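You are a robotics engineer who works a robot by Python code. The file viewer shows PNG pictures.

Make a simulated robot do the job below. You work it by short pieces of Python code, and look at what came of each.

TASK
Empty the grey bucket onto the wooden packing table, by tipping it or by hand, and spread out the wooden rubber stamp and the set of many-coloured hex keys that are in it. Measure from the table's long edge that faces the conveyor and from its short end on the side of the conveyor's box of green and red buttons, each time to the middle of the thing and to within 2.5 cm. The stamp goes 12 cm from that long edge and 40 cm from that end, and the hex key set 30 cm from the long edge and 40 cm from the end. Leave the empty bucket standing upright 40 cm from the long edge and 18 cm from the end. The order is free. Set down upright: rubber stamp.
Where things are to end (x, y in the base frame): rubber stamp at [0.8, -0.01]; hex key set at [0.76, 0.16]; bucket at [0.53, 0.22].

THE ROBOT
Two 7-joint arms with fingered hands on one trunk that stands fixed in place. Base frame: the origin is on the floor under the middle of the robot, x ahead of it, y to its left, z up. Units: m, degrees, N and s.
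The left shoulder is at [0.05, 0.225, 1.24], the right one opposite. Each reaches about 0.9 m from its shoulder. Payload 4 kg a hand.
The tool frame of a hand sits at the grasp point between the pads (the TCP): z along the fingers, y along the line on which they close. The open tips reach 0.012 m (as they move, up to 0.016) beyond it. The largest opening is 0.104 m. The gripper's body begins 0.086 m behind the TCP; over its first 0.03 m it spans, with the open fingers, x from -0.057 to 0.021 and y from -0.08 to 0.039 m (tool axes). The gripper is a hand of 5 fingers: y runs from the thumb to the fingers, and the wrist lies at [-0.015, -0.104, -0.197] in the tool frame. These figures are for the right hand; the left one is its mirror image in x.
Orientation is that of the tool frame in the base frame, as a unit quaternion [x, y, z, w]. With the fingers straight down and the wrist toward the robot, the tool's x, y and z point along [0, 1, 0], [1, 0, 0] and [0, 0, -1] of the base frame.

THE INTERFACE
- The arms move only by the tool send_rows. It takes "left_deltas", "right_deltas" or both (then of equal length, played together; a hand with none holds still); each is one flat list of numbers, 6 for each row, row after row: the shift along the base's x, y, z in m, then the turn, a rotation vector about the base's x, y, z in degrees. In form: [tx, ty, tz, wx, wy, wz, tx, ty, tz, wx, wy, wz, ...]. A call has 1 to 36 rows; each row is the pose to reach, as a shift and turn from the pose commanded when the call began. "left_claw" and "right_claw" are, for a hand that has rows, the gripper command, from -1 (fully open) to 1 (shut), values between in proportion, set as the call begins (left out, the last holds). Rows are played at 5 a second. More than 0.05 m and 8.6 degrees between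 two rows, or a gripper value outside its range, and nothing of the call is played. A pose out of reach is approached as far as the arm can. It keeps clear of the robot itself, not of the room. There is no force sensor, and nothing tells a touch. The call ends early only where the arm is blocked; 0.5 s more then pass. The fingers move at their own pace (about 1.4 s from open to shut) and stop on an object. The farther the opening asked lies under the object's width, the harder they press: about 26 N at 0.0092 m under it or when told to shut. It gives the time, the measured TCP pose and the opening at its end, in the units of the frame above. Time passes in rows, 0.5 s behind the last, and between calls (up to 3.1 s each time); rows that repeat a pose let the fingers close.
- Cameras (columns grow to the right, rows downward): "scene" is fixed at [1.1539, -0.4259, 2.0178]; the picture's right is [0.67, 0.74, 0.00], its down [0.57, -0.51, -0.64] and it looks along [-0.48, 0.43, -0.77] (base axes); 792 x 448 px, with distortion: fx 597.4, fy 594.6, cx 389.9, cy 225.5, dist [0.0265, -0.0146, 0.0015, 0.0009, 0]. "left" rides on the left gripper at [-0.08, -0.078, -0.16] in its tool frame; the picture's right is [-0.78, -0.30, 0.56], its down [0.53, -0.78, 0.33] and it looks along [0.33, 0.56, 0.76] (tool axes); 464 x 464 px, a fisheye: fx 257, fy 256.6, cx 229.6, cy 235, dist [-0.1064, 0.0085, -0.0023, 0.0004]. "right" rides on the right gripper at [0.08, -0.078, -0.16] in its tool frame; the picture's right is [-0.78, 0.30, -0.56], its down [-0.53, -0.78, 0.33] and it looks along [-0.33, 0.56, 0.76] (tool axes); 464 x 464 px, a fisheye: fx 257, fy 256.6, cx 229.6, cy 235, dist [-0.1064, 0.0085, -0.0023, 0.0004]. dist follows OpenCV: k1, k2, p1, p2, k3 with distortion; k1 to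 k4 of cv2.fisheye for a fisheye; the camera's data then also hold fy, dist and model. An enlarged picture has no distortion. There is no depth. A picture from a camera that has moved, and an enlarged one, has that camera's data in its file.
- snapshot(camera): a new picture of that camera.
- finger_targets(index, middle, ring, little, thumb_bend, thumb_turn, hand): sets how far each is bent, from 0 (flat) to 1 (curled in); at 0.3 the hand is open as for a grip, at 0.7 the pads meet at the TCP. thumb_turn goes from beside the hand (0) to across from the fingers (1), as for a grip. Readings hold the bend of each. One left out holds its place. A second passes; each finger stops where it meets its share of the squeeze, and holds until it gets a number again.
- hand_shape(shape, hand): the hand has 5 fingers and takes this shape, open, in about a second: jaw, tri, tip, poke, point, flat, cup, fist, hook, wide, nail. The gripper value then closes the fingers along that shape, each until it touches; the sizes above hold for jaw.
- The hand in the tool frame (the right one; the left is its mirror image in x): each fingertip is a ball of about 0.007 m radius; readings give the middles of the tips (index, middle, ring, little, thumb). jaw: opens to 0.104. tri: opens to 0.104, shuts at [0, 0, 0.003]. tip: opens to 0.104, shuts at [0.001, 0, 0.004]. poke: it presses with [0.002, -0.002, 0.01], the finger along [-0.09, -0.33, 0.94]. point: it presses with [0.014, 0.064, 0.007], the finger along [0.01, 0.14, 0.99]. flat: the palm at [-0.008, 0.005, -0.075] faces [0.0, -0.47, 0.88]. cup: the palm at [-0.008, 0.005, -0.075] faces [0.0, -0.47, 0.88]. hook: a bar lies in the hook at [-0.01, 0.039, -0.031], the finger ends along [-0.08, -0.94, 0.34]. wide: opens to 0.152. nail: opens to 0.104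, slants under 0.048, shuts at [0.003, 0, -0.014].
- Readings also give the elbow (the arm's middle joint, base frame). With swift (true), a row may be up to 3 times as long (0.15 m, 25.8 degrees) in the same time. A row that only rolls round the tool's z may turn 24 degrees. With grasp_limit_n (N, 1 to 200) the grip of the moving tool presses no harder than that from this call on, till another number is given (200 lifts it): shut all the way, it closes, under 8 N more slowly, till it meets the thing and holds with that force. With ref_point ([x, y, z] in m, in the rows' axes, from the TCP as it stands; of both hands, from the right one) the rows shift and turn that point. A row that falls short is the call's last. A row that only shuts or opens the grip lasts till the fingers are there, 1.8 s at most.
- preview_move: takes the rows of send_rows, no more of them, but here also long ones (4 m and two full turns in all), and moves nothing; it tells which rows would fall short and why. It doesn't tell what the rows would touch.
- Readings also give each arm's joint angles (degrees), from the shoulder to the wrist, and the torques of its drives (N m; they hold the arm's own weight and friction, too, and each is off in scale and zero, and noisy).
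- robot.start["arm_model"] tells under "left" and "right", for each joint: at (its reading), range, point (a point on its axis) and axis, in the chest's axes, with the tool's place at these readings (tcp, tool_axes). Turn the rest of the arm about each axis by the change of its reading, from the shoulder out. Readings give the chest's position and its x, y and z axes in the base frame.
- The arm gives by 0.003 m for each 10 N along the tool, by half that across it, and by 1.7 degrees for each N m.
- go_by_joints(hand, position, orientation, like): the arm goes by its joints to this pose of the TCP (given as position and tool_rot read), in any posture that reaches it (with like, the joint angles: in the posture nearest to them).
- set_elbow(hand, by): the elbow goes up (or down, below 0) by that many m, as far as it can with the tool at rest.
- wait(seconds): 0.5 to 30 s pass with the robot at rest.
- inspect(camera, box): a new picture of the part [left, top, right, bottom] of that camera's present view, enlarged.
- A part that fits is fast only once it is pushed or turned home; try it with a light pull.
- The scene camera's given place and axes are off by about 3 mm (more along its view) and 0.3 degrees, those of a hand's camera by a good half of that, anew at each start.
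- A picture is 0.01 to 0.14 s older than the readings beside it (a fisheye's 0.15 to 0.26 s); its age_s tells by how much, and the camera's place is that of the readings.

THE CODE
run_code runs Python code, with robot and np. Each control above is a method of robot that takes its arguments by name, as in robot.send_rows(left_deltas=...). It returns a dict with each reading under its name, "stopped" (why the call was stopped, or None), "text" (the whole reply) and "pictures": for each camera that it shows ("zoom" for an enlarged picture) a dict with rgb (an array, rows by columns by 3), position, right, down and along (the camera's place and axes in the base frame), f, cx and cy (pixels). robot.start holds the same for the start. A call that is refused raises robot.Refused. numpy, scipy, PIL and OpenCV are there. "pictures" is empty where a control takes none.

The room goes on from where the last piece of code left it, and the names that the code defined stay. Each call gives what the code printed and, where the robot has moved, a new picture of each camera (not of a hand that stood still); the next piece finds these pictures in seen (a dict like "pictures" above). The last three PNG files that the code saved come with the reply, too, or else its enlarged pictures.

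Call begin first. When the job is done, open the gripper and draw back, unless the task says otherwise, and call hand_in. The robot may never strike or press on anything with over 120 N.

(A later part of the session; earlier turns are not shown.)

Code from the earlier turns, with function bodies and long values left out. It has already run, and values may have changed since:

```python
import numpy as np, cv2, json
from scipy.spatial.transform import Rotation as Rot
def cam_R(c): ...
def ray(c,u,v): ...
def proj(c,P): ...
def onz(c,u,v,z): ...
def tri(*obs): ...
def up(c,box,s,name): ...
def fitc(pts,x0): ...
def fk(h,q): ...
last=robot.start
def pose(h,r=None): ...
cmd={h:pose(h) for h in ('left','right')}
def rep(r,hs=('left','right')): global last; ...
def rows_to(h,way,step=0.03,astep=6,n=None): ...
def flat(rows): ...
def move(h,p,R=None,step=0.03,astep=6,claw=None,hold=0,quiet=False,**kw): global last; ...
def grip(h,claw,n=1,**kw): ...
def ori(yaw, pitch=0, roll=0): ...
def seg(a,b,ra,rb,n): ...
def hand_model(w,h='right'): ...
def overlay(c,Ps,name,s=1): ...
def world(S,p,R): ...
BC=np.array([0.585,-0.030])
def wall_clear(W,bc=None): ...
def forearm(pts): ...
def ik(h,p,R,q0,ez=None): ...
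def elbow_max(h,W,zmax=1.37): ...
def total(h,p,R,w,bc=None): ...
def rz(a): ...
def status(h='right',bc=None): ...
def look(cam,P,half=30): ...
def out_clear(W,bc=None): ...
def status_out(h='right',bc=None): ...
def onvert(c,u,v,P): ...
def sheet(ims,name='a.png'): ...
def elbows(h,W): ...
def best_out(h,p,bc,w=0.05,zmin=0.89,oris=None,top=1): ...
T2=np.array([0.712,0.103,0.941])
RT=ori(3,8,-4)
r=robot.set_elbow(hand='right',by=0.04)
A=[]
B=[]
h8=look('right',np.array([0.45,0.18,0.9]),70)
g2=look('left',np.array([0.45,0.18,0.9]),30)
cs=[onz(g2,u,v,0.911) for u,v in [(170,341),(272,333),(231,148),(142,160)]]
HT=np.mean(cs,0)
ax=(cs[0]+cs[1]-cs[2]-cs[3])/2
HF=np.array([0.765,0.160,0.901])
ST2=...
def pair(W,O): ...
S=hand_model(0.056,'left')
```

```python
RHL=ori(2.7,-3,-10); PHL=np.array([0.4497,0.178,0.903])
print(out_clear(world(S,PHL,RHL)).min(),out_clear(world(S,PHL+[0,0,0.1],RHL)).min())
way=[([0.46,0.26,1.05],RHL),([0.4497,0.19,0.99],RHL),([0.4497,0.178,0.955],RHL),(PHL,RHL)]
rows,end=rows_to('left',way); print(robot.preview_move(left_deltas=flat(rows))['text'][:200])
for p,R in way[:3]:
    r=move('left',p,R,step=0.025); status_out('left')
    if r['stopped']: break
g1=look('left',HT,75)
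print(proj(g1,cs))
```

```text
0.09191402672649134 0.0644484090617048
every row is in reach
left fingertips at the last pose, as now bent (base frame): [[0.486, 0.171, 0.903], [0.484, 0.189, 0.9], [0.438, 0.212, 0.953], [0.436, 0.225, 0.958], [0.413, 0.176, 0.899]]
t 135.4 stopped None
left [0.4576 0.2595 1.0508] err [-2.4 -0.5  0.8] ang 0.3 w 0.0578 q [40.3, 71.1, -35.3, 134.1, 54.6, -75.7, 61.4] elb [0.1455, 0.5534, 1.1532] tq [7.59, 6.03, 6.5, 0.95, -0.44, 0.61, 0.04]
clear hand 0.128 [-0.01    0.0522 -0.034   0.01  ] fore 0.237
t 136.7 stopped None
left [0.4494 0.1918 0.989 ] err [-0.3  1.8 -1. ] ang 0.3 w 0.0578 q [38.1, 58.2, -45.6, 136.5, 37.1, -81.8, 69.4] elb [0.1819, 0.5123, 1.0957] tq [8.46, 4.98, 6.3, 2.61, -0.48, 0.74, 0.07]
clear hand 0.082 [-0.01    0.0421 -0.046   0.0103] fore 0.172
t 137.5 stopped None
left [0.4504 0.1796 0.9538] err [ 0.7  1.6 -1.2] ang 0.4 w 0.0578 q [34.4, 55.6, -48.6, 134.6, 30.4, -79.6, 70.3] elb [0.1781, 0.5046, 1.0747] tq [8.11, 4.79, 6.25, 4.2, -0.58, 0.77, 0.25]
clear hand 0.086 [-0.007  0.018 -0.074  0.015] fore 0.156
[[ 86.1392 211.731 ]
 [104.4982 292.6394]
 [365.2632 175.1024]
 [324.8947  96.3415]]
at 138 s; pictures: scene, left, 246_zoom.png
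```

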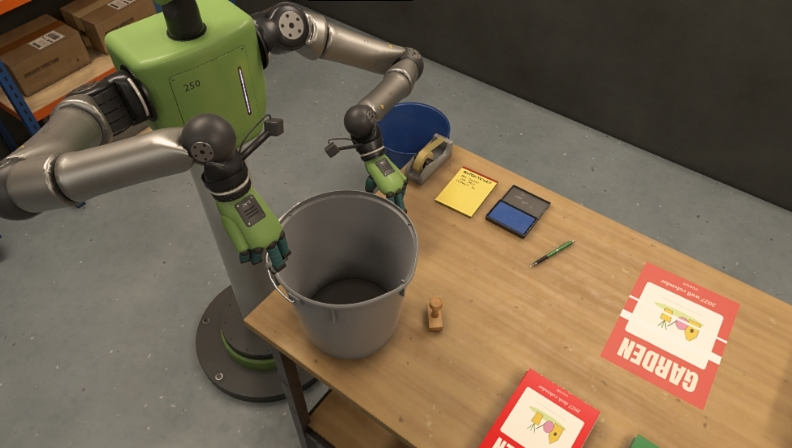

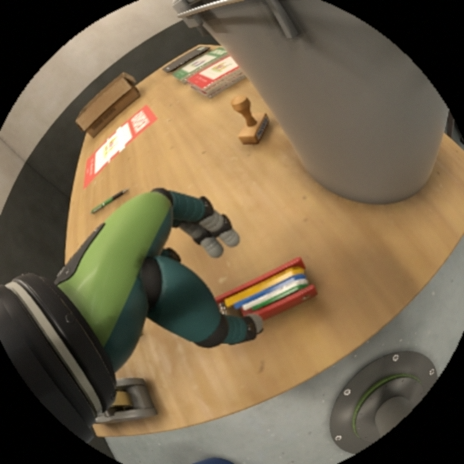

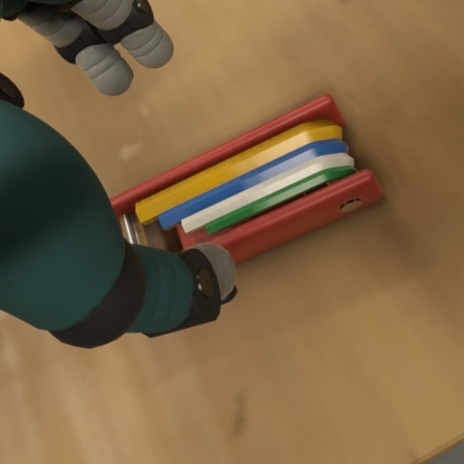

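```python
move('left',PHL,RHL,step=0.012)
g0=robot.inspect(camera='left',box=[165,200,315,350])['pictures']['zoom']
grip('left',0.25,grasp_limit_n=6); grip('left',1.0,n=3,grasp_limit_n=20)
PGL=pose('left')
g1=robot.inspect(camera='left',box=[165,200,315,350])['pictures']['zoom']
move('left',PHL+[0,0,0.04],RHL,step=0.01)
g2=robot.inspect(camera='left',box=[165,200,315,350])['pictures']['zoom']
sheet([g0['rgb'],g1['rgb'],g2['rgb']])
```

```text
t 138.9 stopped None
left [0.4488 0.18   0.9027] err [-0.9  2.  -0.3] ang 0.4 w 0.0578 q [28.4, 55.0, -51.2, 130.8, 22.9, -72.9, 71.0] elb [0.1641, 0.504, 1.06] tq [7.49, 5.49, 6.09, 4.54, -0.6, 0.79, 0.17]
t 140.2 stopped None
left [0.4491 0.1803 0.9032] err [-0.6  2.3  0.2] ang 0.3 w 0.039 q [28.4, 55.1, -51.2, 130.8, 22.9, -73.0, 71.0] elb [0.1641, 0.504, 1.06] tq [7.91, 4.92, 6.38, 4.09, -0.56, 0.69, 0.12]
bend [0.55, 0.55, 0.95, 0.96, 0.55, 1.0] tips [[-0.0091, 0.0262, 0.004], [0.0094, 0.027, 0.0035], [0.0247, -0.0083, -0.0553], [0.0362, -0.0084, -0.0619], [0.0004, -0.0279, 0.0031]]
t 141.7 stopped None
left [0.449  0.1803 0.9029] err [-0.7  2.3 -0.1] ang 0.3 w 0.0303 q [28.4, 55.1, -51.2, 130.8, 22.9, -73.0, 71.0] elb [0.1641, 0.504, 1.06] tq [8.58, 4.73, 6.24, 4.58, -0.77, 0.85, 0.15]
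bend [0.58, 0.58, 1.0, 1.0, 0.58, 1.0] tips [[-0.0089, 0.0213, 0.0044], [0.008, 0.023, 0.0029], [0.0258, -0.0072, -0.0632], [0.0356, -0.0072, -0.0682], [0.0002, -0.0226, 0.003]]
t 143.1 stopped None
left [0.4489 0.1793 0.9438] err [-0.8  1.3  0.8] ang 0.3 w 0.03 q [33.3, 55.8, -49.7, 133.9, 28.6, -77.9, 70.7] elb [0.1728, 0.5042, 1.0705] tq [8.38, 4.34, 7.03, 4.09, -0.67, 0.89, 0.19]
at 143 s; pictures: scene, left, a.png
```

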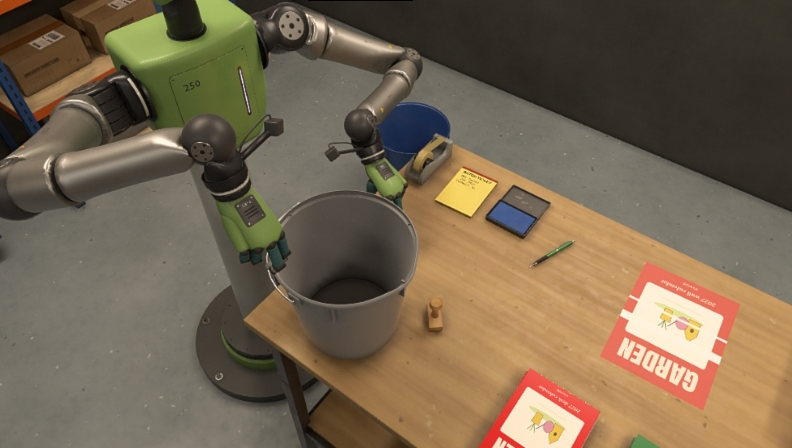

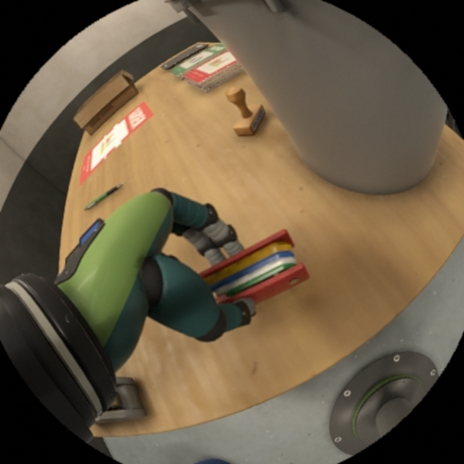

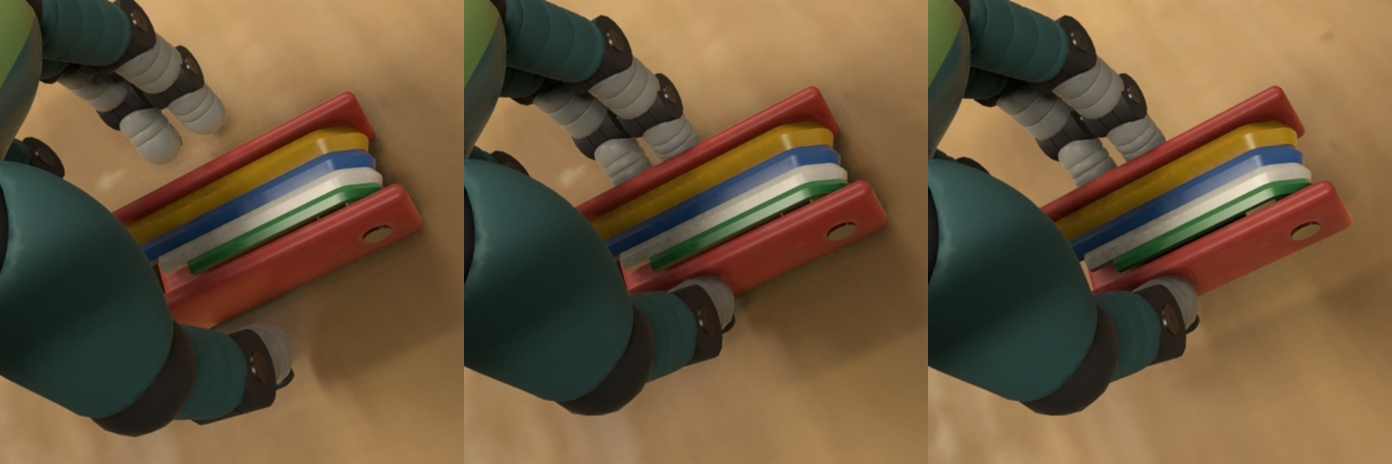

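```python
RHF=ori(-35,-3,-10); HF=np.array([0.7645,0.166,0.903])
way=[([0.47,0.26,0.955],ori(-15,-3,-10)),([0.62,0.28,0.955],RHF),([0.755,0.205,0.945],RHF),([0.760,0.190,0.925],RHF)]
rows,end=rows_to('left',way+[(HF,RHF)],step=0.025)
p0,Rr=cmd['left']; Sx=np.r_[hand_model(0.03,'left'),seg([-0.04,0,0],[0.04,0,0],0.022,0.022,5)]
Ws=[world(Sx,p0+r[:3],Rot.from_rotvec(r[3:],degrees=True).as_matrix()@Rr) for r in rows]
print(np.array([out_clear(W).min() for W in Ws]).round(3)); print(np.array([pair(W,ST2) for W in Ws]).round(3))
print(robot.preview_move(left_deltas=flat(rows))['text'][:100])
for p,R in way:
    r=move('left',p,R,step=0.02,quiet=True); status_out('left')
    if r['stopped']: break
rep(last,('left',))
g4=look('scene',HF,50)
```

```text
[0.092 0.108 0.125 0.141 0.137 0.134 0.131 0.131 0.132 0.135 0.139 0.13
 0.121 0.108 0.097 0.087 0.079 0.072 0.065 0.059 0.048 0.037]
[0.202 0.206 0.21  0.217 0.202 0.188 0.176 0.164 0.154 0.144 0.135 0.116
 0.098 0.082 0.068 0.055 0.043 0.035 0.029 0.022 0.013 0.005]
every row is in reach
left fingertips at the last pose, as now bent (base frame): [[0.777, 0.146, 0.
clear hand 0.141 [-0.01    0.0295 -0.058   0.0107] fore 0.225
clear hand 0.144 [-0.007  0.018 -0.074  0.015] fore 0.217
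clear hand 0.073 [-0.085 -0.086 -0.172  0.02 ] fore 0.148
clear hand 0.059 [-0.085 -0.086 -0.172  0.02 ] fore 0.133
t 149.3 stopped None
left [0.7602 0.1909 0.9251] err [0.2 0.9 0.1] ang 0.4 w 0.03 q [67.5, 19.7, -49.8, 35.8, 80.1, -58.8, -30.7] elb [0.3624, 0.3291, 1.1249] tq [19.54, 1.6, 4.48, 5.53, 0.36, 1.16, 0.17]
at 149 s; pictures: scene, left, 262_zoom.png
```

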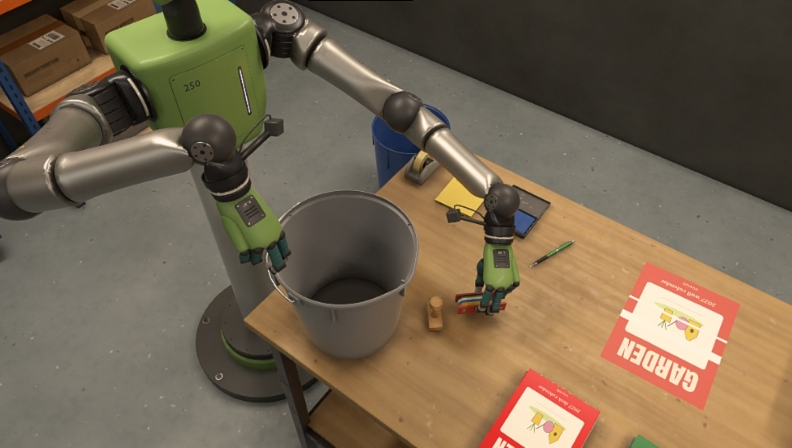

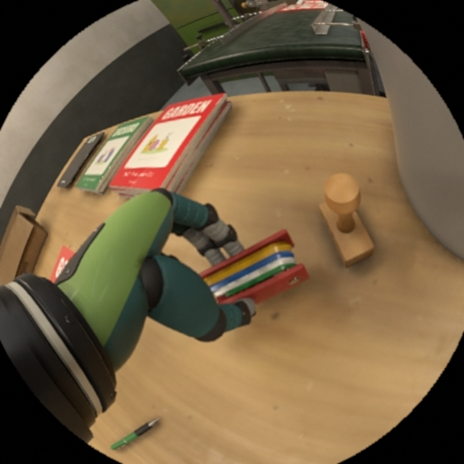

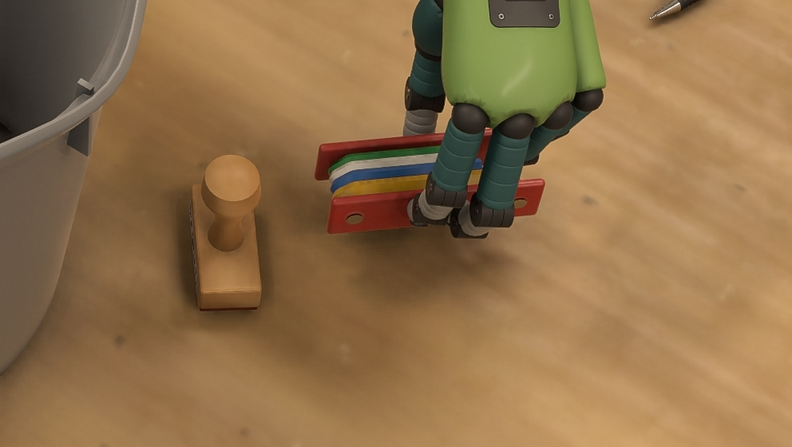

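```python
move('left',[HF[0],HF[1],0.910],RHF,step=0.008); status_out('left')
g4=look('scene',HF,50)
move('left',[HF[0],HF[1],0.902],RHF,step=0.003,hold=1)
g1=robot.inspect(camera='left',box=[190,170,380,360])['pictures']['zoom']
grip('left',0.25); grip('left',-0.1)
move('left',[HF[0]-0.002,HF[1]+0.002,0.97],RHF,step=0.015); status_out('left')
g2=look('left',HF,90)
```

```text
t 150.6 stopped None
left [0.7647 0.1677 0.9104] err [0.2 1.7 0.4] ang 0.4 w 0.03 q [67.4, 16.3, -50.0, 32.6, 79.1, -56.7, -31.0] elb [0.3688, 0.3088, 1.1236] tq [18.49, 1.77, 4.11, 6.22, 0.35, 1.13, 0.28]
clear hand 0.038 [-0.085 -0.086 -0.172  0.02 ] fore 0.110
t 151.7 stopped None
left [0.7647 0.1662 0.9034] err [0.2 0.2 1.4] ang 0.3 w 0.03 q [67.3, 15.5, -49.7, 30.9, 79.3, -56.2, -32.3] elb [0.3693, 0.3042, 1.1215] tq [18.09, 1.08, 3.22, 4.52, 0.28, 0.81, 0.1]
t 153.0 stopped None
left [0.7638 0.1667 0.9027] err [-0.7  0.7  0.7] ang 0.4 w 0.0386 q [67.2, 15.4, -49.6, 30.8, 79.3, -56.1, -32.4] elb [0.3693, 0.3042, 1.1215] tq [18.19, 1.39, 3.98, 4.73, 0.22, 0.82, 0.14]
bend [0.55, 0.55, 0.98, 1.0, 0.55, 1.0] tips [[-0.0088, 0.0263, 0.004], [0.0098, 0.027, 0.0038], [0.0253, -0.0062, -0.06], [0.0378, -0.0081, -0.0657], [0.0001, -0.0265, 0.0029]]
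t 153.8 stopped None
left [0.7639 0.1666 0.9029] err [-0.6  0.6  0.9] ang 0.4 w 0.0559 q [67.2, 15.5, -49.6, 30.8, 79.3, -56.1, -32.4] elb [0.3693, 0.3042, 1.1215] tq [18.02, 1.59, 3.77, 4.68, 0.27, 0.9, 0.12]
bend [0.49, 0.48, 0.95, 0.96, 0.49, 1.0] tips [[-0.0092, 0.0348, 0.0037], [0.0086, 0.0365, 0.0032], [0.0248, -0.0067, -0.056], [0.0376, -0.0096, -0.062], [-0.0005, -0.0369, 0.0022]]
t 155.1 stopped None
left [0.7624 0.169  0.9705] err [-0.1  1.   0.5] ang 0.4 w 0.0561 q [71.0, 20.0, -52.7, 40.2, 79.6, -60.9, -23.9] elb [0.369, 0.3308, 1.1412] tq [17.86, 1.46, 4.95, 3.99, 0.19, 0.89, 0.03]
clear hand 0.046 [-0.085 -0.086 -0.172  0.02 ] fore 0.119
at 155 s; pictures: scene, left, 266_zoom.png, 268_zoom.png, 273_zoom.png
```

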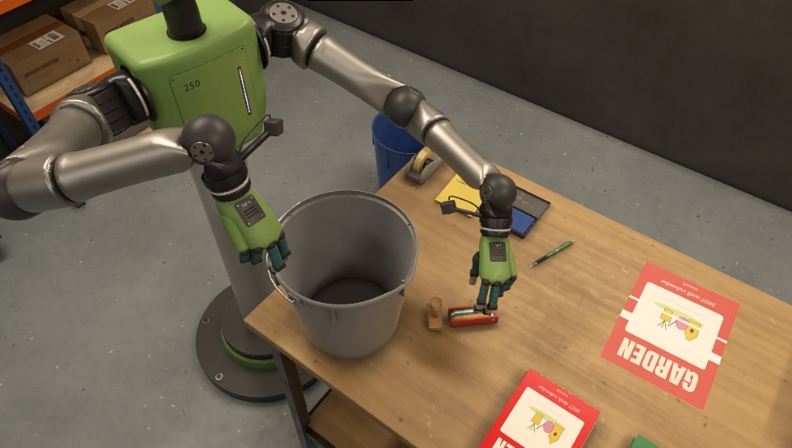

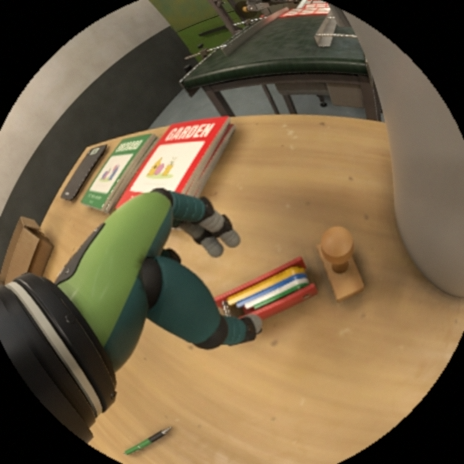

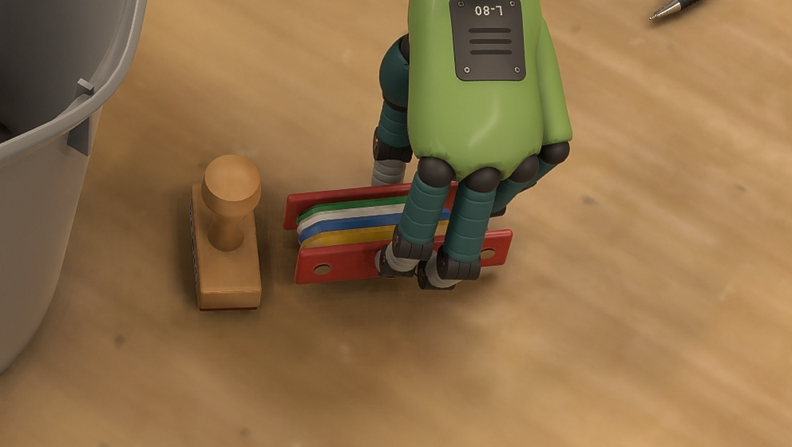

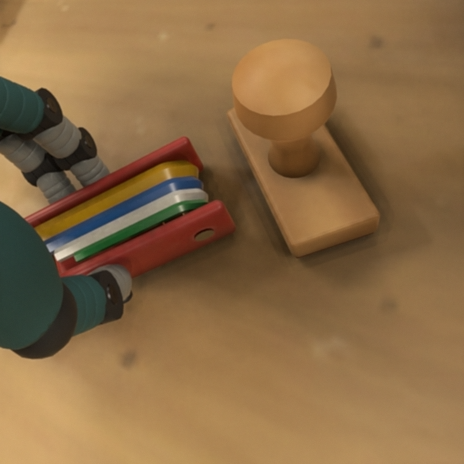

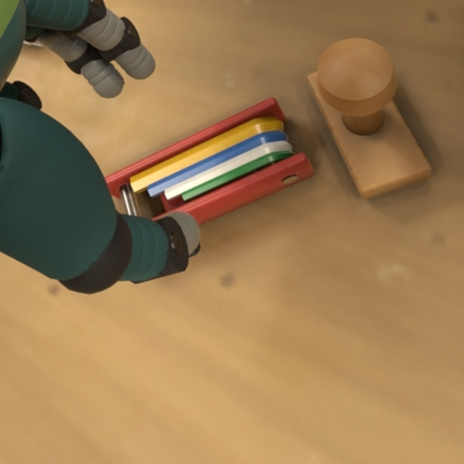

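```python
move('left',[0.70,0.25,1.05],RHF,step=0.025,quiet=True); status_out('left')
move('left',[0.58,0.24,1.10],ori(-78,0,-15),step=0.025); status_out('left')
k1=look('left',np.array([0.556,0.105,1.12]),45)
move('right',[0.58,-0.24,1.32],ori(3,22,0),step=0.03,quiet=True)
pt=np.array([0.60,-0.24,1.30]); Rt=ori(60,22,0)
q,e,pts=ik('right',pt,Rt,np.array([110,35,-80,70,90,-100,-10.]),1.36); print(q,e)
r=robot.go_by_joints(hand='right',position=[float(x) for x in pt],orientation=[float(x) for x in Rot.from_matrix(Rt).as_quat()],like=[float(x) for x in q])
cmd['right']=(pt,Rt); rep(r,('right',))
k2=look('scene',np.array([0.61,-0.165,1.12]),40)
k3=look('right',np.array([0.61,-0.165,1.12]),45)
```

```text
clear hand 0.123 [-0.0097  0.0463 -0.0213  0.0092] fore 0.215
t 158.7 stopped None
left [0.5796 0.2415 1.1003] err [-0.4  1.5  0.3] ang 0.4 w 0.0562 q [72.4, 38.8, -46.5, 67.5, 102.3, -100.8, -43.5] elb [0.3205, 0.4343, 1.1678] tq [15.42, 1.58, 6.0, 2.92, 0.44, 0.45, 0.19]
clear hand 0.053 [-0.01    0.0517 -0.034   0.01  ] fore 0.239
[ 111.8587   30.2719  -78.3851   55.3561  101.7597 -106.2363  -28.8338] 8.859087213240802e-08
t 166.3 stopped None
right [ 0.6001 -0.2396  1.3   ] err [0.1 0.4 0. ] ang 0.1 w 0.0563 q [113.3, 30.5, -81.6, 55.4, 104.1, -104.9, -29.1] elb [0.339, -0.3872, 1.3672] tq [21.42, -3.07, 5.58, -1.09, -0.05, 0.33, 0.08]
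at 166 s; pictures: scene, right, left, 278_zoom.png, 282_zoom.png, 284_zoom.png
```

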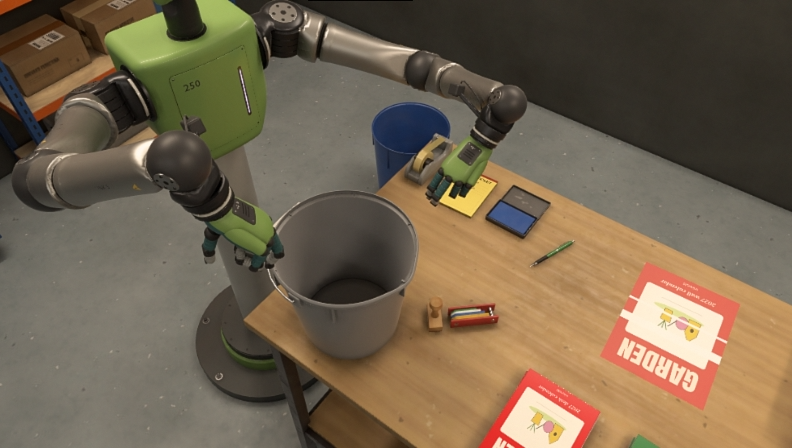

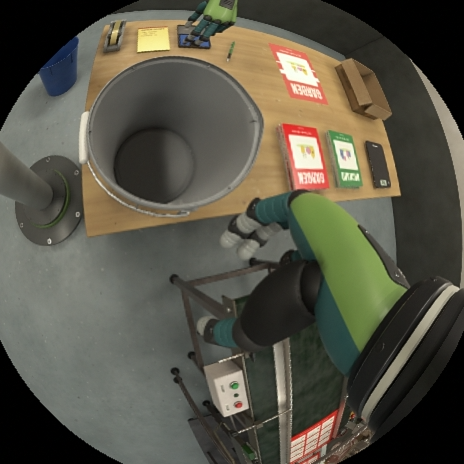

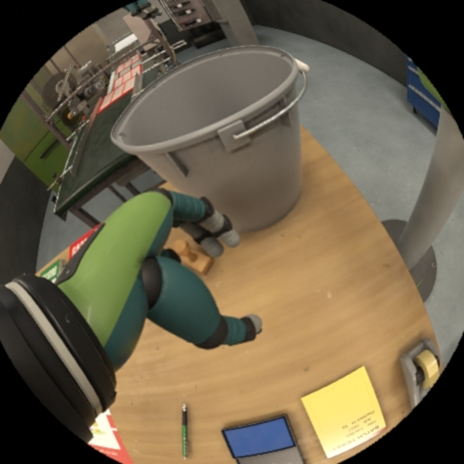

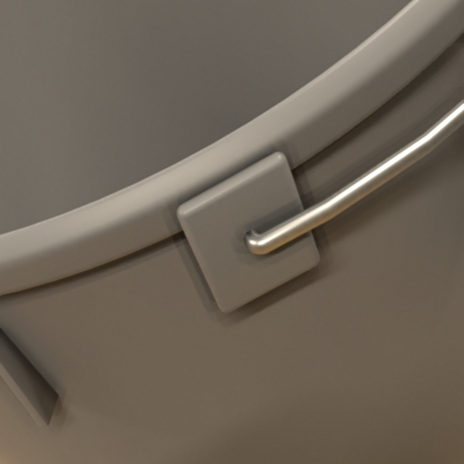

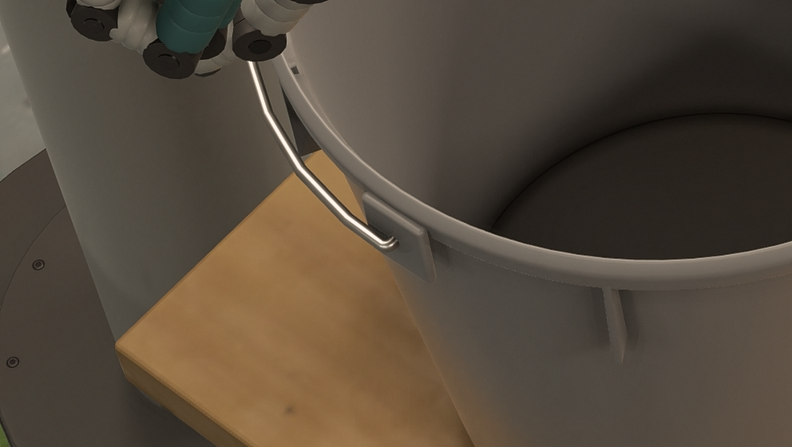

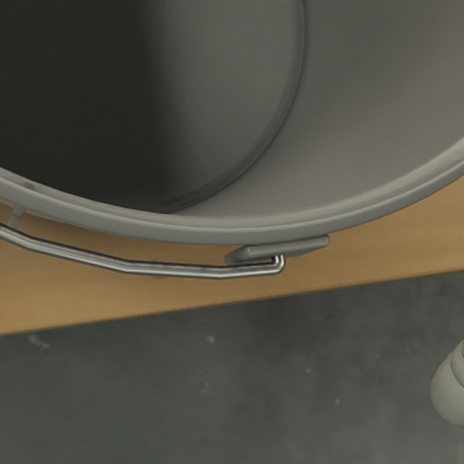

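```python
def pol(P,c=None):
    c=BC if c is None else c
    d=P[:2]-c; return 'r %.4f ang %.1f z %.4f'%(np.hypot(*d),np.degrees(np.arctan2(d[1],d[0])),P[2])
for a,b in [((366,195),(243,249)),((425,231),(328,238)),((394,242),(279,258))]:
    P,e=tri((k2,*a),(k3,*b)); print(P,e,pol(P))
def oncyl(c,u,v,r,cen=None):
    cen=BC if cen is None else cen
    o,d=ray(c,u,v); a=d[:2]@d[:2]; b=2*d[:2]@(o[:2]-cen); cc=((o[:2]-cen)**2).sum()-r*r
    return o+d*(-b-np.sqrt(b*b-4*a*cc))/(2*a)
for u,v in [(180,209),(280,153),(224,313),(319,261),(251,238)]: print('left lug',pol(oncyl(k1,u,v,0.141)))
for u,v in [(0,236),(100,200),(100,262),(350,55),(400,85)]: print('lip',pol(oncyl(k1,u,v,0.137)))
print('rib',pol(oncyl(k1,48,422,0.133)))
rcam=seen['right']
for u,v in [(0,168),(100,202),(220,216),(330,203),(440,152),(100,230),(200,244),(380,217),(460,177)]: print(pol(onz(k3,u,v,1.143)))
```

```text
[ 0.6027 -0.1692  1.136 ] [0.0013, 0.0013] r 0.1404 ang -82.7 z 1.1360
[ 0.6273 -0.1642  1.1383] [0.0012, 0.0012] r 0.1407 ang -72.5 z 1.1383
[ 0.6162 -0.1698  1.125 ] [0.0014, 0.0014] r 0.1432 ang -77.4 z 1.1250
left lug r 0.1410 ang 99.5 z 1.1407
left lug r 0.1410 ang 109.4 z 1.1400
left lug r 0.1410 ang 99.3 z 1.1108
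left lug r 0.1410 ang 109.6 z 1.1102
left lug r 0.1410 ang 104.3 z 1.1257
lip r 0.1370 ang 83.4 z 1.1490
lip r 0.1370 ang 93.4 z 1.1482
lip r 0.1370 ang 90.6 z 1.1345
lip r 0.1370 ang 118.8 z 1.1463
lip r 0.1370 ang 123.3 z 1.1322
rib r 0.1330 ang 74.2 z 1.0878
r 0.1317 ang -111.4 z 1.1430
r 0.1311 ang -100.0 z 1.1430
r 0.1304 ang -85.8 z 1.1430
r 0.1301 ang -71.4 z 1.1430
r 0.1289 ang -54.2 z 1.1430
r 0.1386 ang -99.3 z 1.1430
r 0.1384 ang -88.2 z 1.1430
r 0.1383 ang -65.7 z 1.1430
r 0.1386 ang -53.6 z 1.1430
at 166 s; pictures: none, as the robot has not moved
```

```python
BC=np.array([0.586,-0.0315]); BF=np.array([0.529,0.219])
def bgrip(c,z,rot=0,pitch=0,roll=0):
    o={}
    for h,a,dy,sg in (('left',93.0,-3,-1),('right',-67.0,3,1)):
        A=np.radians(a+rot); o[h]=(np.array([c[0]+0.130*np.cos(A),c[1]+0.130*np.sin(A),z]),ori(a+rot+180+dy,pitch,roll*sg))
    return o
for pitch,roll in ((0,0),(5,0),(0,-10),(0,10)):
  for c,z,rot in ((BC,1.19,0),(BC,1.122,0),(BF,1.145,-10),(BF,1.19,-10)):
    g=bgrip(c,z,rot,pitch,roll); o=[]
    for h,q0 in (('left',[85,30,-50,60,100,-100,-50.]),('right',[95,30,-60,55,104,-105,-60.])):
        q,e,pts=ik(h,*g[h],np.array(q0),1.27); o+=[q.round(0),round(e,3)]
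    print(pitch,roll,c,z,*o)
```

```text
0 0 [ 0.586  -0.0315] 1.19 [ 94.  33. -72.  75. 115. -85. -44.] 0.0 [  96.   16.  -63.   34.  109. -112.  -86.] 0.0
0 0 [ 0.586  -0.0315] 1.122 [ 95.  36. -85.  79. 120. -73. -49.] 0.0 [  95.   21.  -83.   41.  124. -101.  -89.] 0.0
0 0 [0.529 0.219] 1.145 [ 98.  56. -84.  69. 127. -98. -80.] 0.0 [ 94.   8. -78.  62. 117. -79. -51.] 0.0
0 0 [0.529 0.219] 1.19 [  96.   53.  -73.   66.  123. -105.  -75.] 0.0 [ 94.   5. -67.  59. 110. -87. -48.] 0.0
5 0 [ 0.586  -0.0315] 1.19 [ 94.  30. -70.  74. 110. -89. -42.] 0.0 [  95.   16.  -62.   37.  103. -112.  -84.] 0.0
5 0 [ 0.586  -0.0315] 1.122 [ 95.  34. -84.  78. 115. -77. -45.] 0.0 [  95.   21.  -81.   45.  118. -100.  -87.] 0.0
5 0 [0.529 0.219] 1.145 [ 97.  56. -82.  72. 122. -99. -77.] 0.0 [ 94.   6. -76.  61. 111. -83. -49.] 0.0
5 0 [0.529 0.219] 1.19 [  96.   53.  -72.   68.  118. -106.  -73.] 0.0 [ 94.   2. -65.  57. 104. -92. -47.] 0.0
0 -10 [ 0.586  -0.0315] 1.19 [ 95.  37. -72.  84. 110. -77. -44.] 0.0 [  94.   25.  -66.   50.  114. -101.  -85.] 0.0
0 -10 [ 0.586  -0.0315] 1.122 [ 96.  40. -86.  88. 113. -65. -48.] 0.0 [ 95.  29. -85.  55. 127. -89. -91.] 0.0
0 -10 [0.529 0.219] 1.145 [ 99.  62. -86.  78. 127. -88. -84.] 0.0 [ 94.  13. -79.  73. 111. -70. -50.] 0.0
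0 -10 [0.529 0.219] 1.19 [ 97.  60. -76.  75. 124. -96. -79.] 0.0 [ 94.  11. -70.  70. 107. -78. -48.] 0.0
0 10 [ 0.586  -0.0315] 1.19 [ 94.  28. -71.  65. 119. -92. -43.] 0.0 [ 107.    7. -125.   18.  161. -112.  -95.] 0.014
0 10 [ 0.586  -0.0315] 1.122 [ 95.  31. -86.  69. 126. -81. -49.] 0.0 [ 100.    5. -127.   12.  161. -112. -100.] 0.0
0 10 [0.529 0.219] 1.145 [  97.   50.  -84.   60.  127. -107.  -76.] 0.0 [ 94.   2. -78.  49. 121. -89. -52.] 0.0
0 10 [0.529 0.219] 1.19 [ 100.   48.  -82.   56.  127. -112.  -74.] 0.0 [ 93.  -2. -64.  45. 110. -97. -49.] 0.0
at 166 s; pictures: none, as the robot has not moved
```

```python
def move2(g,step=0.02,astep=4,claw=None,hold=0,**kw):
    n=1
    for h in g:
        n=max(n,len(rows_to(h,[g[h]],step,astep)[0]))
    a={};ends={}
    for h in g:
        rows,ends[h]=rows_to(h,[g[h]],n=n); rows+=[rows[-1]]*hold
        a[h+'_deltas']=flat(rows)
        if claw is not None: a[h+'_claw']=claw
    r=robot.send_rows(**a,**kw)
    for h in g: cmd[h]=ends[h]
    rep(r)
    if r['stopped']:
        print(r['text'])
        for h in g: cmd[h]=pose(h,r)
    return r
move('left',[0.58,0.22,1.19],ori(-85,0,0),step=0.03,quiet=True)
robot.hand_shape(shape='jaw',hand='left'); robot.hand_shape(shape='jaw',hand='right')
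g=bgrip(BC,1.18,0,0,-6)
for h in g:
    rows,_=rows_to(h,[g[h]],0.02,4); print(robot.preview_move(**{h+'_deltas':flat(rows)})['text'][:60])
move2(g,claw=0.0,grasp_limit_n=200)
k1=look('left',g['left'][0]-[0,0,0.03],70); k3=look('right',g['right'][0]-[0,0,0.03],70)
```

```text
every row is in reach
left fingertips at the last pose, as n
every row is in reach
right fingertips at the last pose, as 
t 174.4 stopped None
left [0.5789 0.0991 1.1804] err [-0.2963  0.7782  0.4   ] ang 0.4 w 0.0515 q [80.2, 29.1, -49.0, 81.6, 95.3, -92.6, -40.6] elb [0.3591, 0.3821, 1.1974] tq [14.95, 0.41, 6.9, 1.59, 0.3, 1.08, 0.06]
right [ 0.6357 -0.1526  1.18  ] err [-1.095  -1.4344  0.    ] ang 0.2 w 0.0519 q [95.6, 22.9, -71.6, 45.2, 117.4, -102.6, -86.3] elb [0.3759, -0.3454, 1.277] tq [24.46, -0.64, 5.29, 0.57, 0.25, 0.23, 0.14]
at 174 s; pictures: scene, right, left, 293_zoom.png, 295_zoom.png
```

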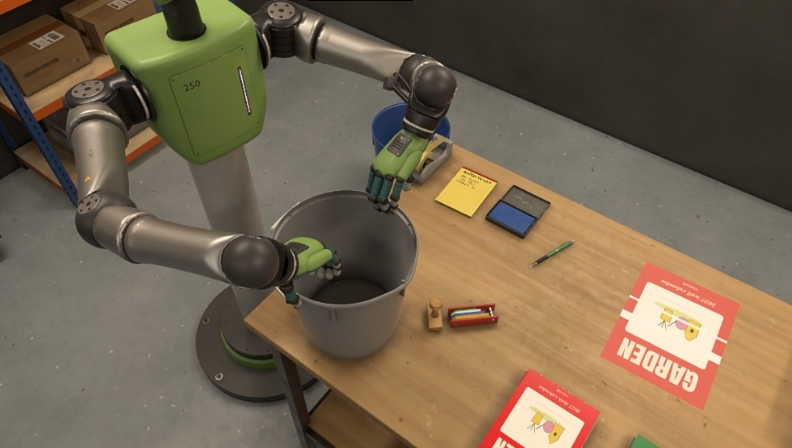

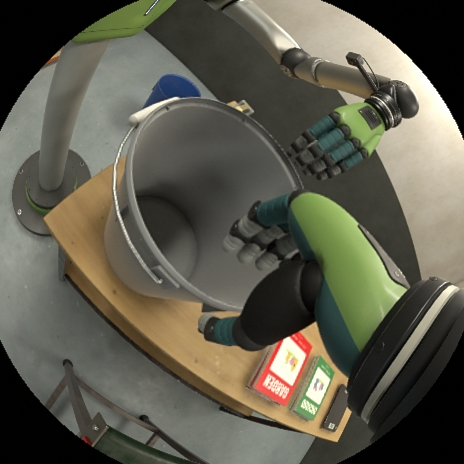

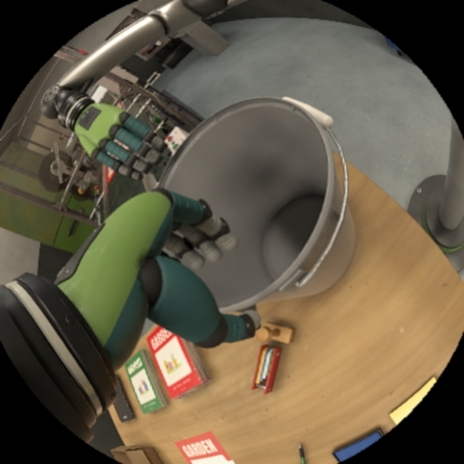

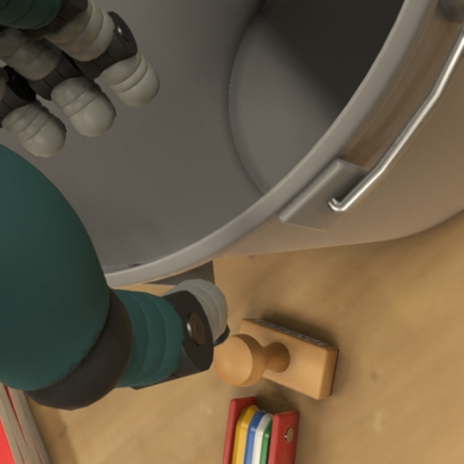

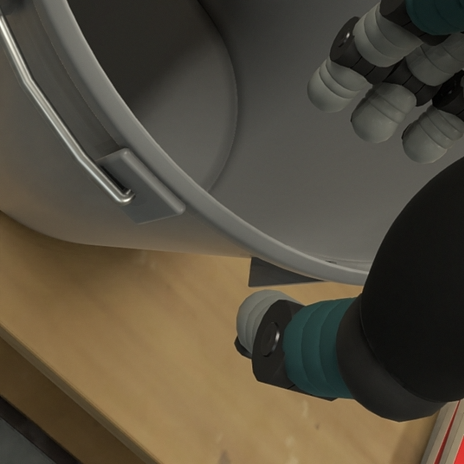

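```python
for u,v in [(282,218),(340,161)]: print('L lug',pol(onz(k1,u,v,1.138)))
for u,v in [(185,209),(126,150)]: print('R lug',pol(onz(k3,u,v,1.138)))
for u,v in [(180,251),(260,198),(350,100)]: print('L rim in',pol(onz(k1,u,v,1.145)))
for u,v in [(290,248),(210,193),(120,97)]: print('R rim in',pol(onz(k3,u,v,1.145)))
g=bgrip(BC,1.123,0,0,-6)
move2(g,step=0.012)
k1=robot.inspect(camera='left',box=[165,200,315,350])['pictures']['zoom']; k3=robot.inspect(camera='right',box=[150,200,300,350])['pictures']['zoom']
sheet([k1['rgb'],k3['rgb']])
```

```text
L lug r 0.1405 ang 97.9 z 1.1380
L lug r 0.1403 ang 108.0 z 1.1380
R lug r 0.1392 ang -72.6 z 1.1380
R lug r 0.1393 ang -83.0 z 1.1380
L rim in r 0.1347 ang 84.2 z 1.1450
L rim in r 0.1343 ang 98.0 z 1.1450
L rim in r 0.1348 ang 114.7 z 1.1450
R rim in r 0.1342 ang -58.0 z 1.1450
R rim in r 0.1334 ang -72.1 z 1.1450
R rim in r 0.1345 ang -88.7 z 1.1450
t 175.9 stopped None
left [0.5782 0.0996 1.1227] err [-0.9963  1.2782 -0.3   ] ang 0.4 w 0.0515 q [73.9, 30.8, -49.8, 84.7, 92.8, -88.5, -42.5] elb [0.3495, 0.3907, 1.1653] tq [15.1, 1.13, 7.24, 2.32, 0.18, 1.1, 0.02]
right [ 0.6368 -0.1502  1.1234] err [0.005  0.9656 0.4   ] ang 0.1 w 0.0519 q [90.4, 25.4, -72.9, 50.1, 116.7, -97.4, -87.5] elb [0.3731, -0.3592, 1.247] tq [23.43, -0.17, 6.36, 0.43, 0.4, 0.31, 0.15]
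at 176 s; pictures: scene, right, left, a.png
```

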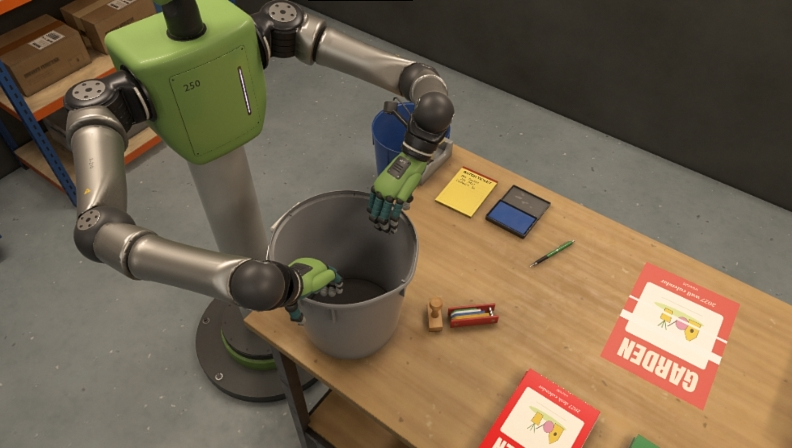

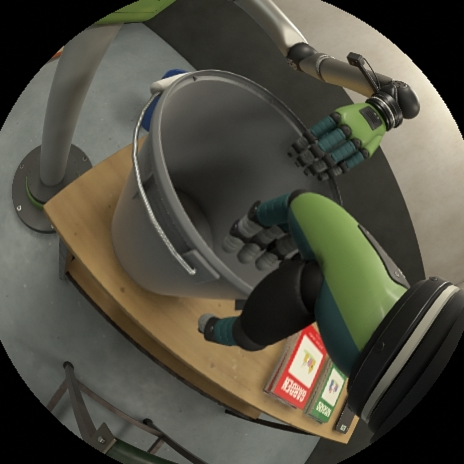

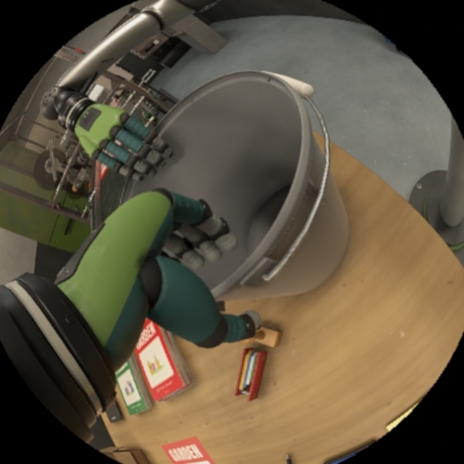

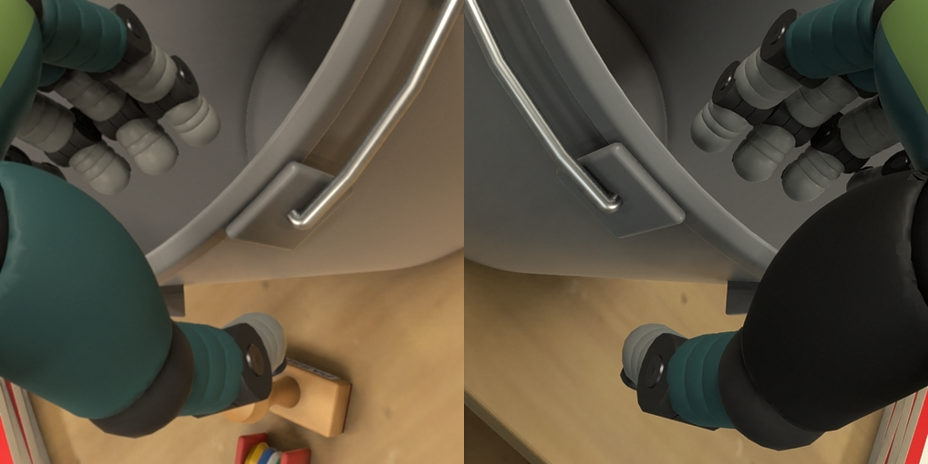

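```python
def grip2(claw,n=1,**kw):
    r=robot.send_rows(left_deltas=[0.]*6*n,right_deltas=[0.]*6*n,left_claw=claw,right_claw=claw,**kw); rep(r)
    for h in ('left','right'): print(h,r[h+'_bend'],r[h+'_fingertips'])
    return r
def both(name='a.png'):
    a=robot.inspect(camera='left',box=[165,200,315,350])['pictures']['zoom']; b=robot.inspect(camera='right',box=[150,200,300,350])['pictures']['zoom']
    sheet([a['rgb'],b['rgb']],name)
grip2(1.0,n=3,grasp_limit_n=7)
grip2(1.0,n=3,grasp_limit_n=20)
both()
```

```text
t 178.6 stopped None
left [0.5786 0.098  1.1232] err [-0.5963 -0.3218  0.2   ] ang 0.3 w 0.0016 q [73.9, 30.7, -49.8, 84.7, 92.9, -88.4, -42.8] elb [0.3507, 0.3886, 1.1685] tq [14.84, 1.92, 6.73, 1.61, -0.11, 0.1, 0.16]
right [ 0.6379 -0.1502  1.1235] err [1.105  0.9656 0.5   ] ang 0.5 w 0.0015 q [90.4, 25.3, -72.8, 50.1, 116.8, -97.4, -87.7] elb [0.3731, -0.3592, 1.247] tq [23.33, 2.44, 5.87, 0.18, -0.07, 0.23, 0.34]
left [0.7, 0.7, 0.7, 0.71, 0.68, 1.0] [[-0.0061, 0.0063, 0.0039], [0.0101, 0.006, 0.003], [0.0266, 0.0069, 0.0002], [0.0432, 0.004, -0.0125], [-0.0001, -0.0099, 0.0017]]
right [0.69, 0.7, 0.69, 0.71, 0.69, 1.0] [[0.0056, 0.0081, 0.0033], [-0.0108, 0.0066, 0.0042], [-0.0274, 0.009, 0.0], [-0.0432, 0.0062, -0.0118], [0.0, -0.0073, 0.0021]]
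t 179.4 stopped None
left [0.5788 0.0982 1.1228] err [-0.3963 -0.1218 -0.2   ] ang 0.5 w 0.0012 q [73.7, 30.8, -49.6, 84.7, 93.0, -88.2, -43.1] elb [0.3504, 0.3923, 1.1662] tq [14.5, 2.52, 7.35, 2.25, 0.06, 0.26, 0.29]
right [ 0.6381 -0.1502  1.1232] err [1.305  0.9656 0.2   ] ang 0.7 w 0.0008 q [90.3, 25.4, -72.7, 50.1, 116.9, -97.4, -88.0] elb [0.3731, -0.3592, 1.247] tq [23.45, 1.55, 5.91, -0.39, -0.1, 0.01, 0.45]
left [0.7, 0.71, 0.7, 0.71, 0.67, 1.0] [[-0.0061, 0.0063, 0.0039], [0.0117, 0.0053, 0.003], [0.0277, 0.0057, -0.0006], [0.0432, 0.004, -0.0125], [-0.001, -0.0087, 0.0032]]
right [0.7, 0.7, 0.7, 0.71, 0.71, 1.0] [[0.0056, 0.0081, 0.0033], [-0.0108, 0.0066, 0.0042], [-0.0274, 0.009, 0.0], [-0.0432, 0.0062, -0.0118], [0.0001, -0.0069, 0.0016]]
at 179 s; pictures: scene, right, left, a.png
```

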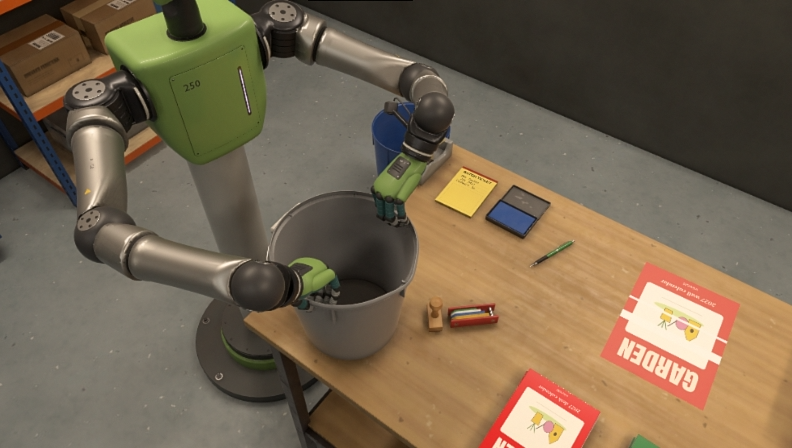

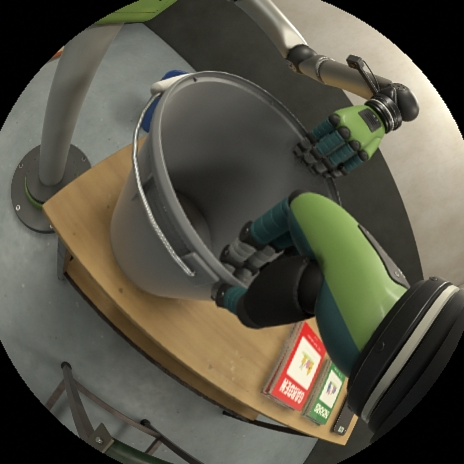

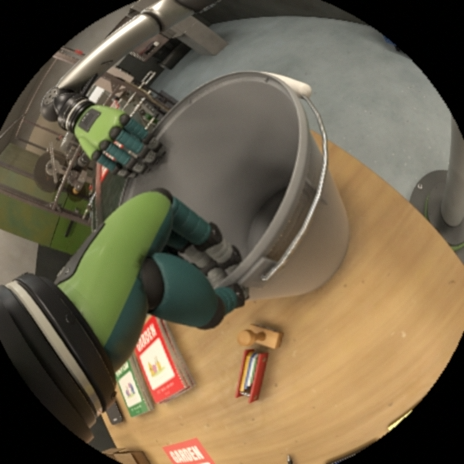

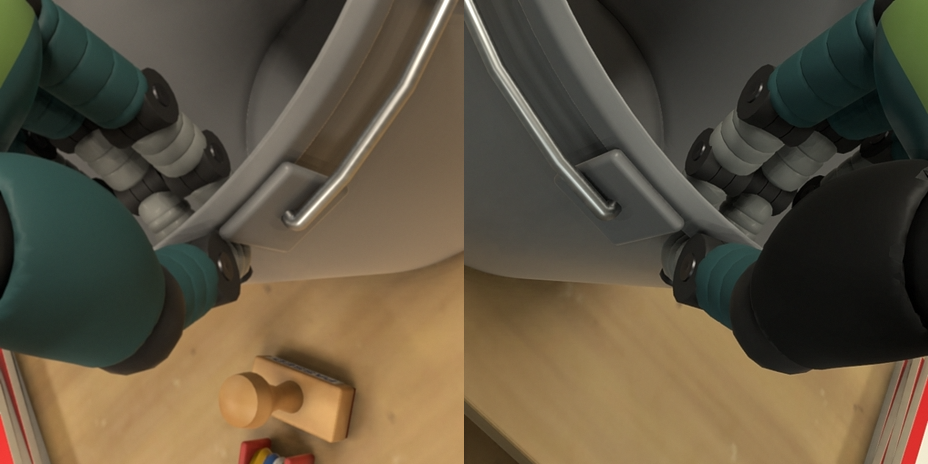

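```python
b0=robot.inspect(camera='scene',box=[250,180,450,380])['pictures']['zoom']
move2(bgrip(BC,1.143,0,0,-6),step=0.004,hold=2)
both()
b1=robot.inspect(camera='scene',box=[250,180,450,380])['pictures']['zoom']
sheet([b0['rgb'][:,150:650],b1['rgb'][:,150:650]],'b.png')
```

```text
t 181.1 stopped None
left [0.5792 0.0975 1.1427] err [ 0.0037 -0.8218 -0.3   ] ang 0.4 w 0.001 q [75.7, 30.2, -49.0, 83.8, 93.7, -89.9, -42.3] elb [0.3524, 0.3901, 1.1783] tq [16.11, 2.15, 7.77, 2.09, -0.02, 0.34, 0.43]
right [ 0.6359 -0.149   1.143 ] err [-0.895   2.1656  0.    ] ang 0.8 w 0.0013 q [91.8, 24.7, -71.9, 48.7, 117.0, -99.1, -87.4] elb [0.3748, -0.3544, 1.2554] tq [25.1, 1.92, 6.04, 0.03, -0.06, 0.22, 0.62]
at 181 s; pictures: scene, right, left, a.png, b.png
```

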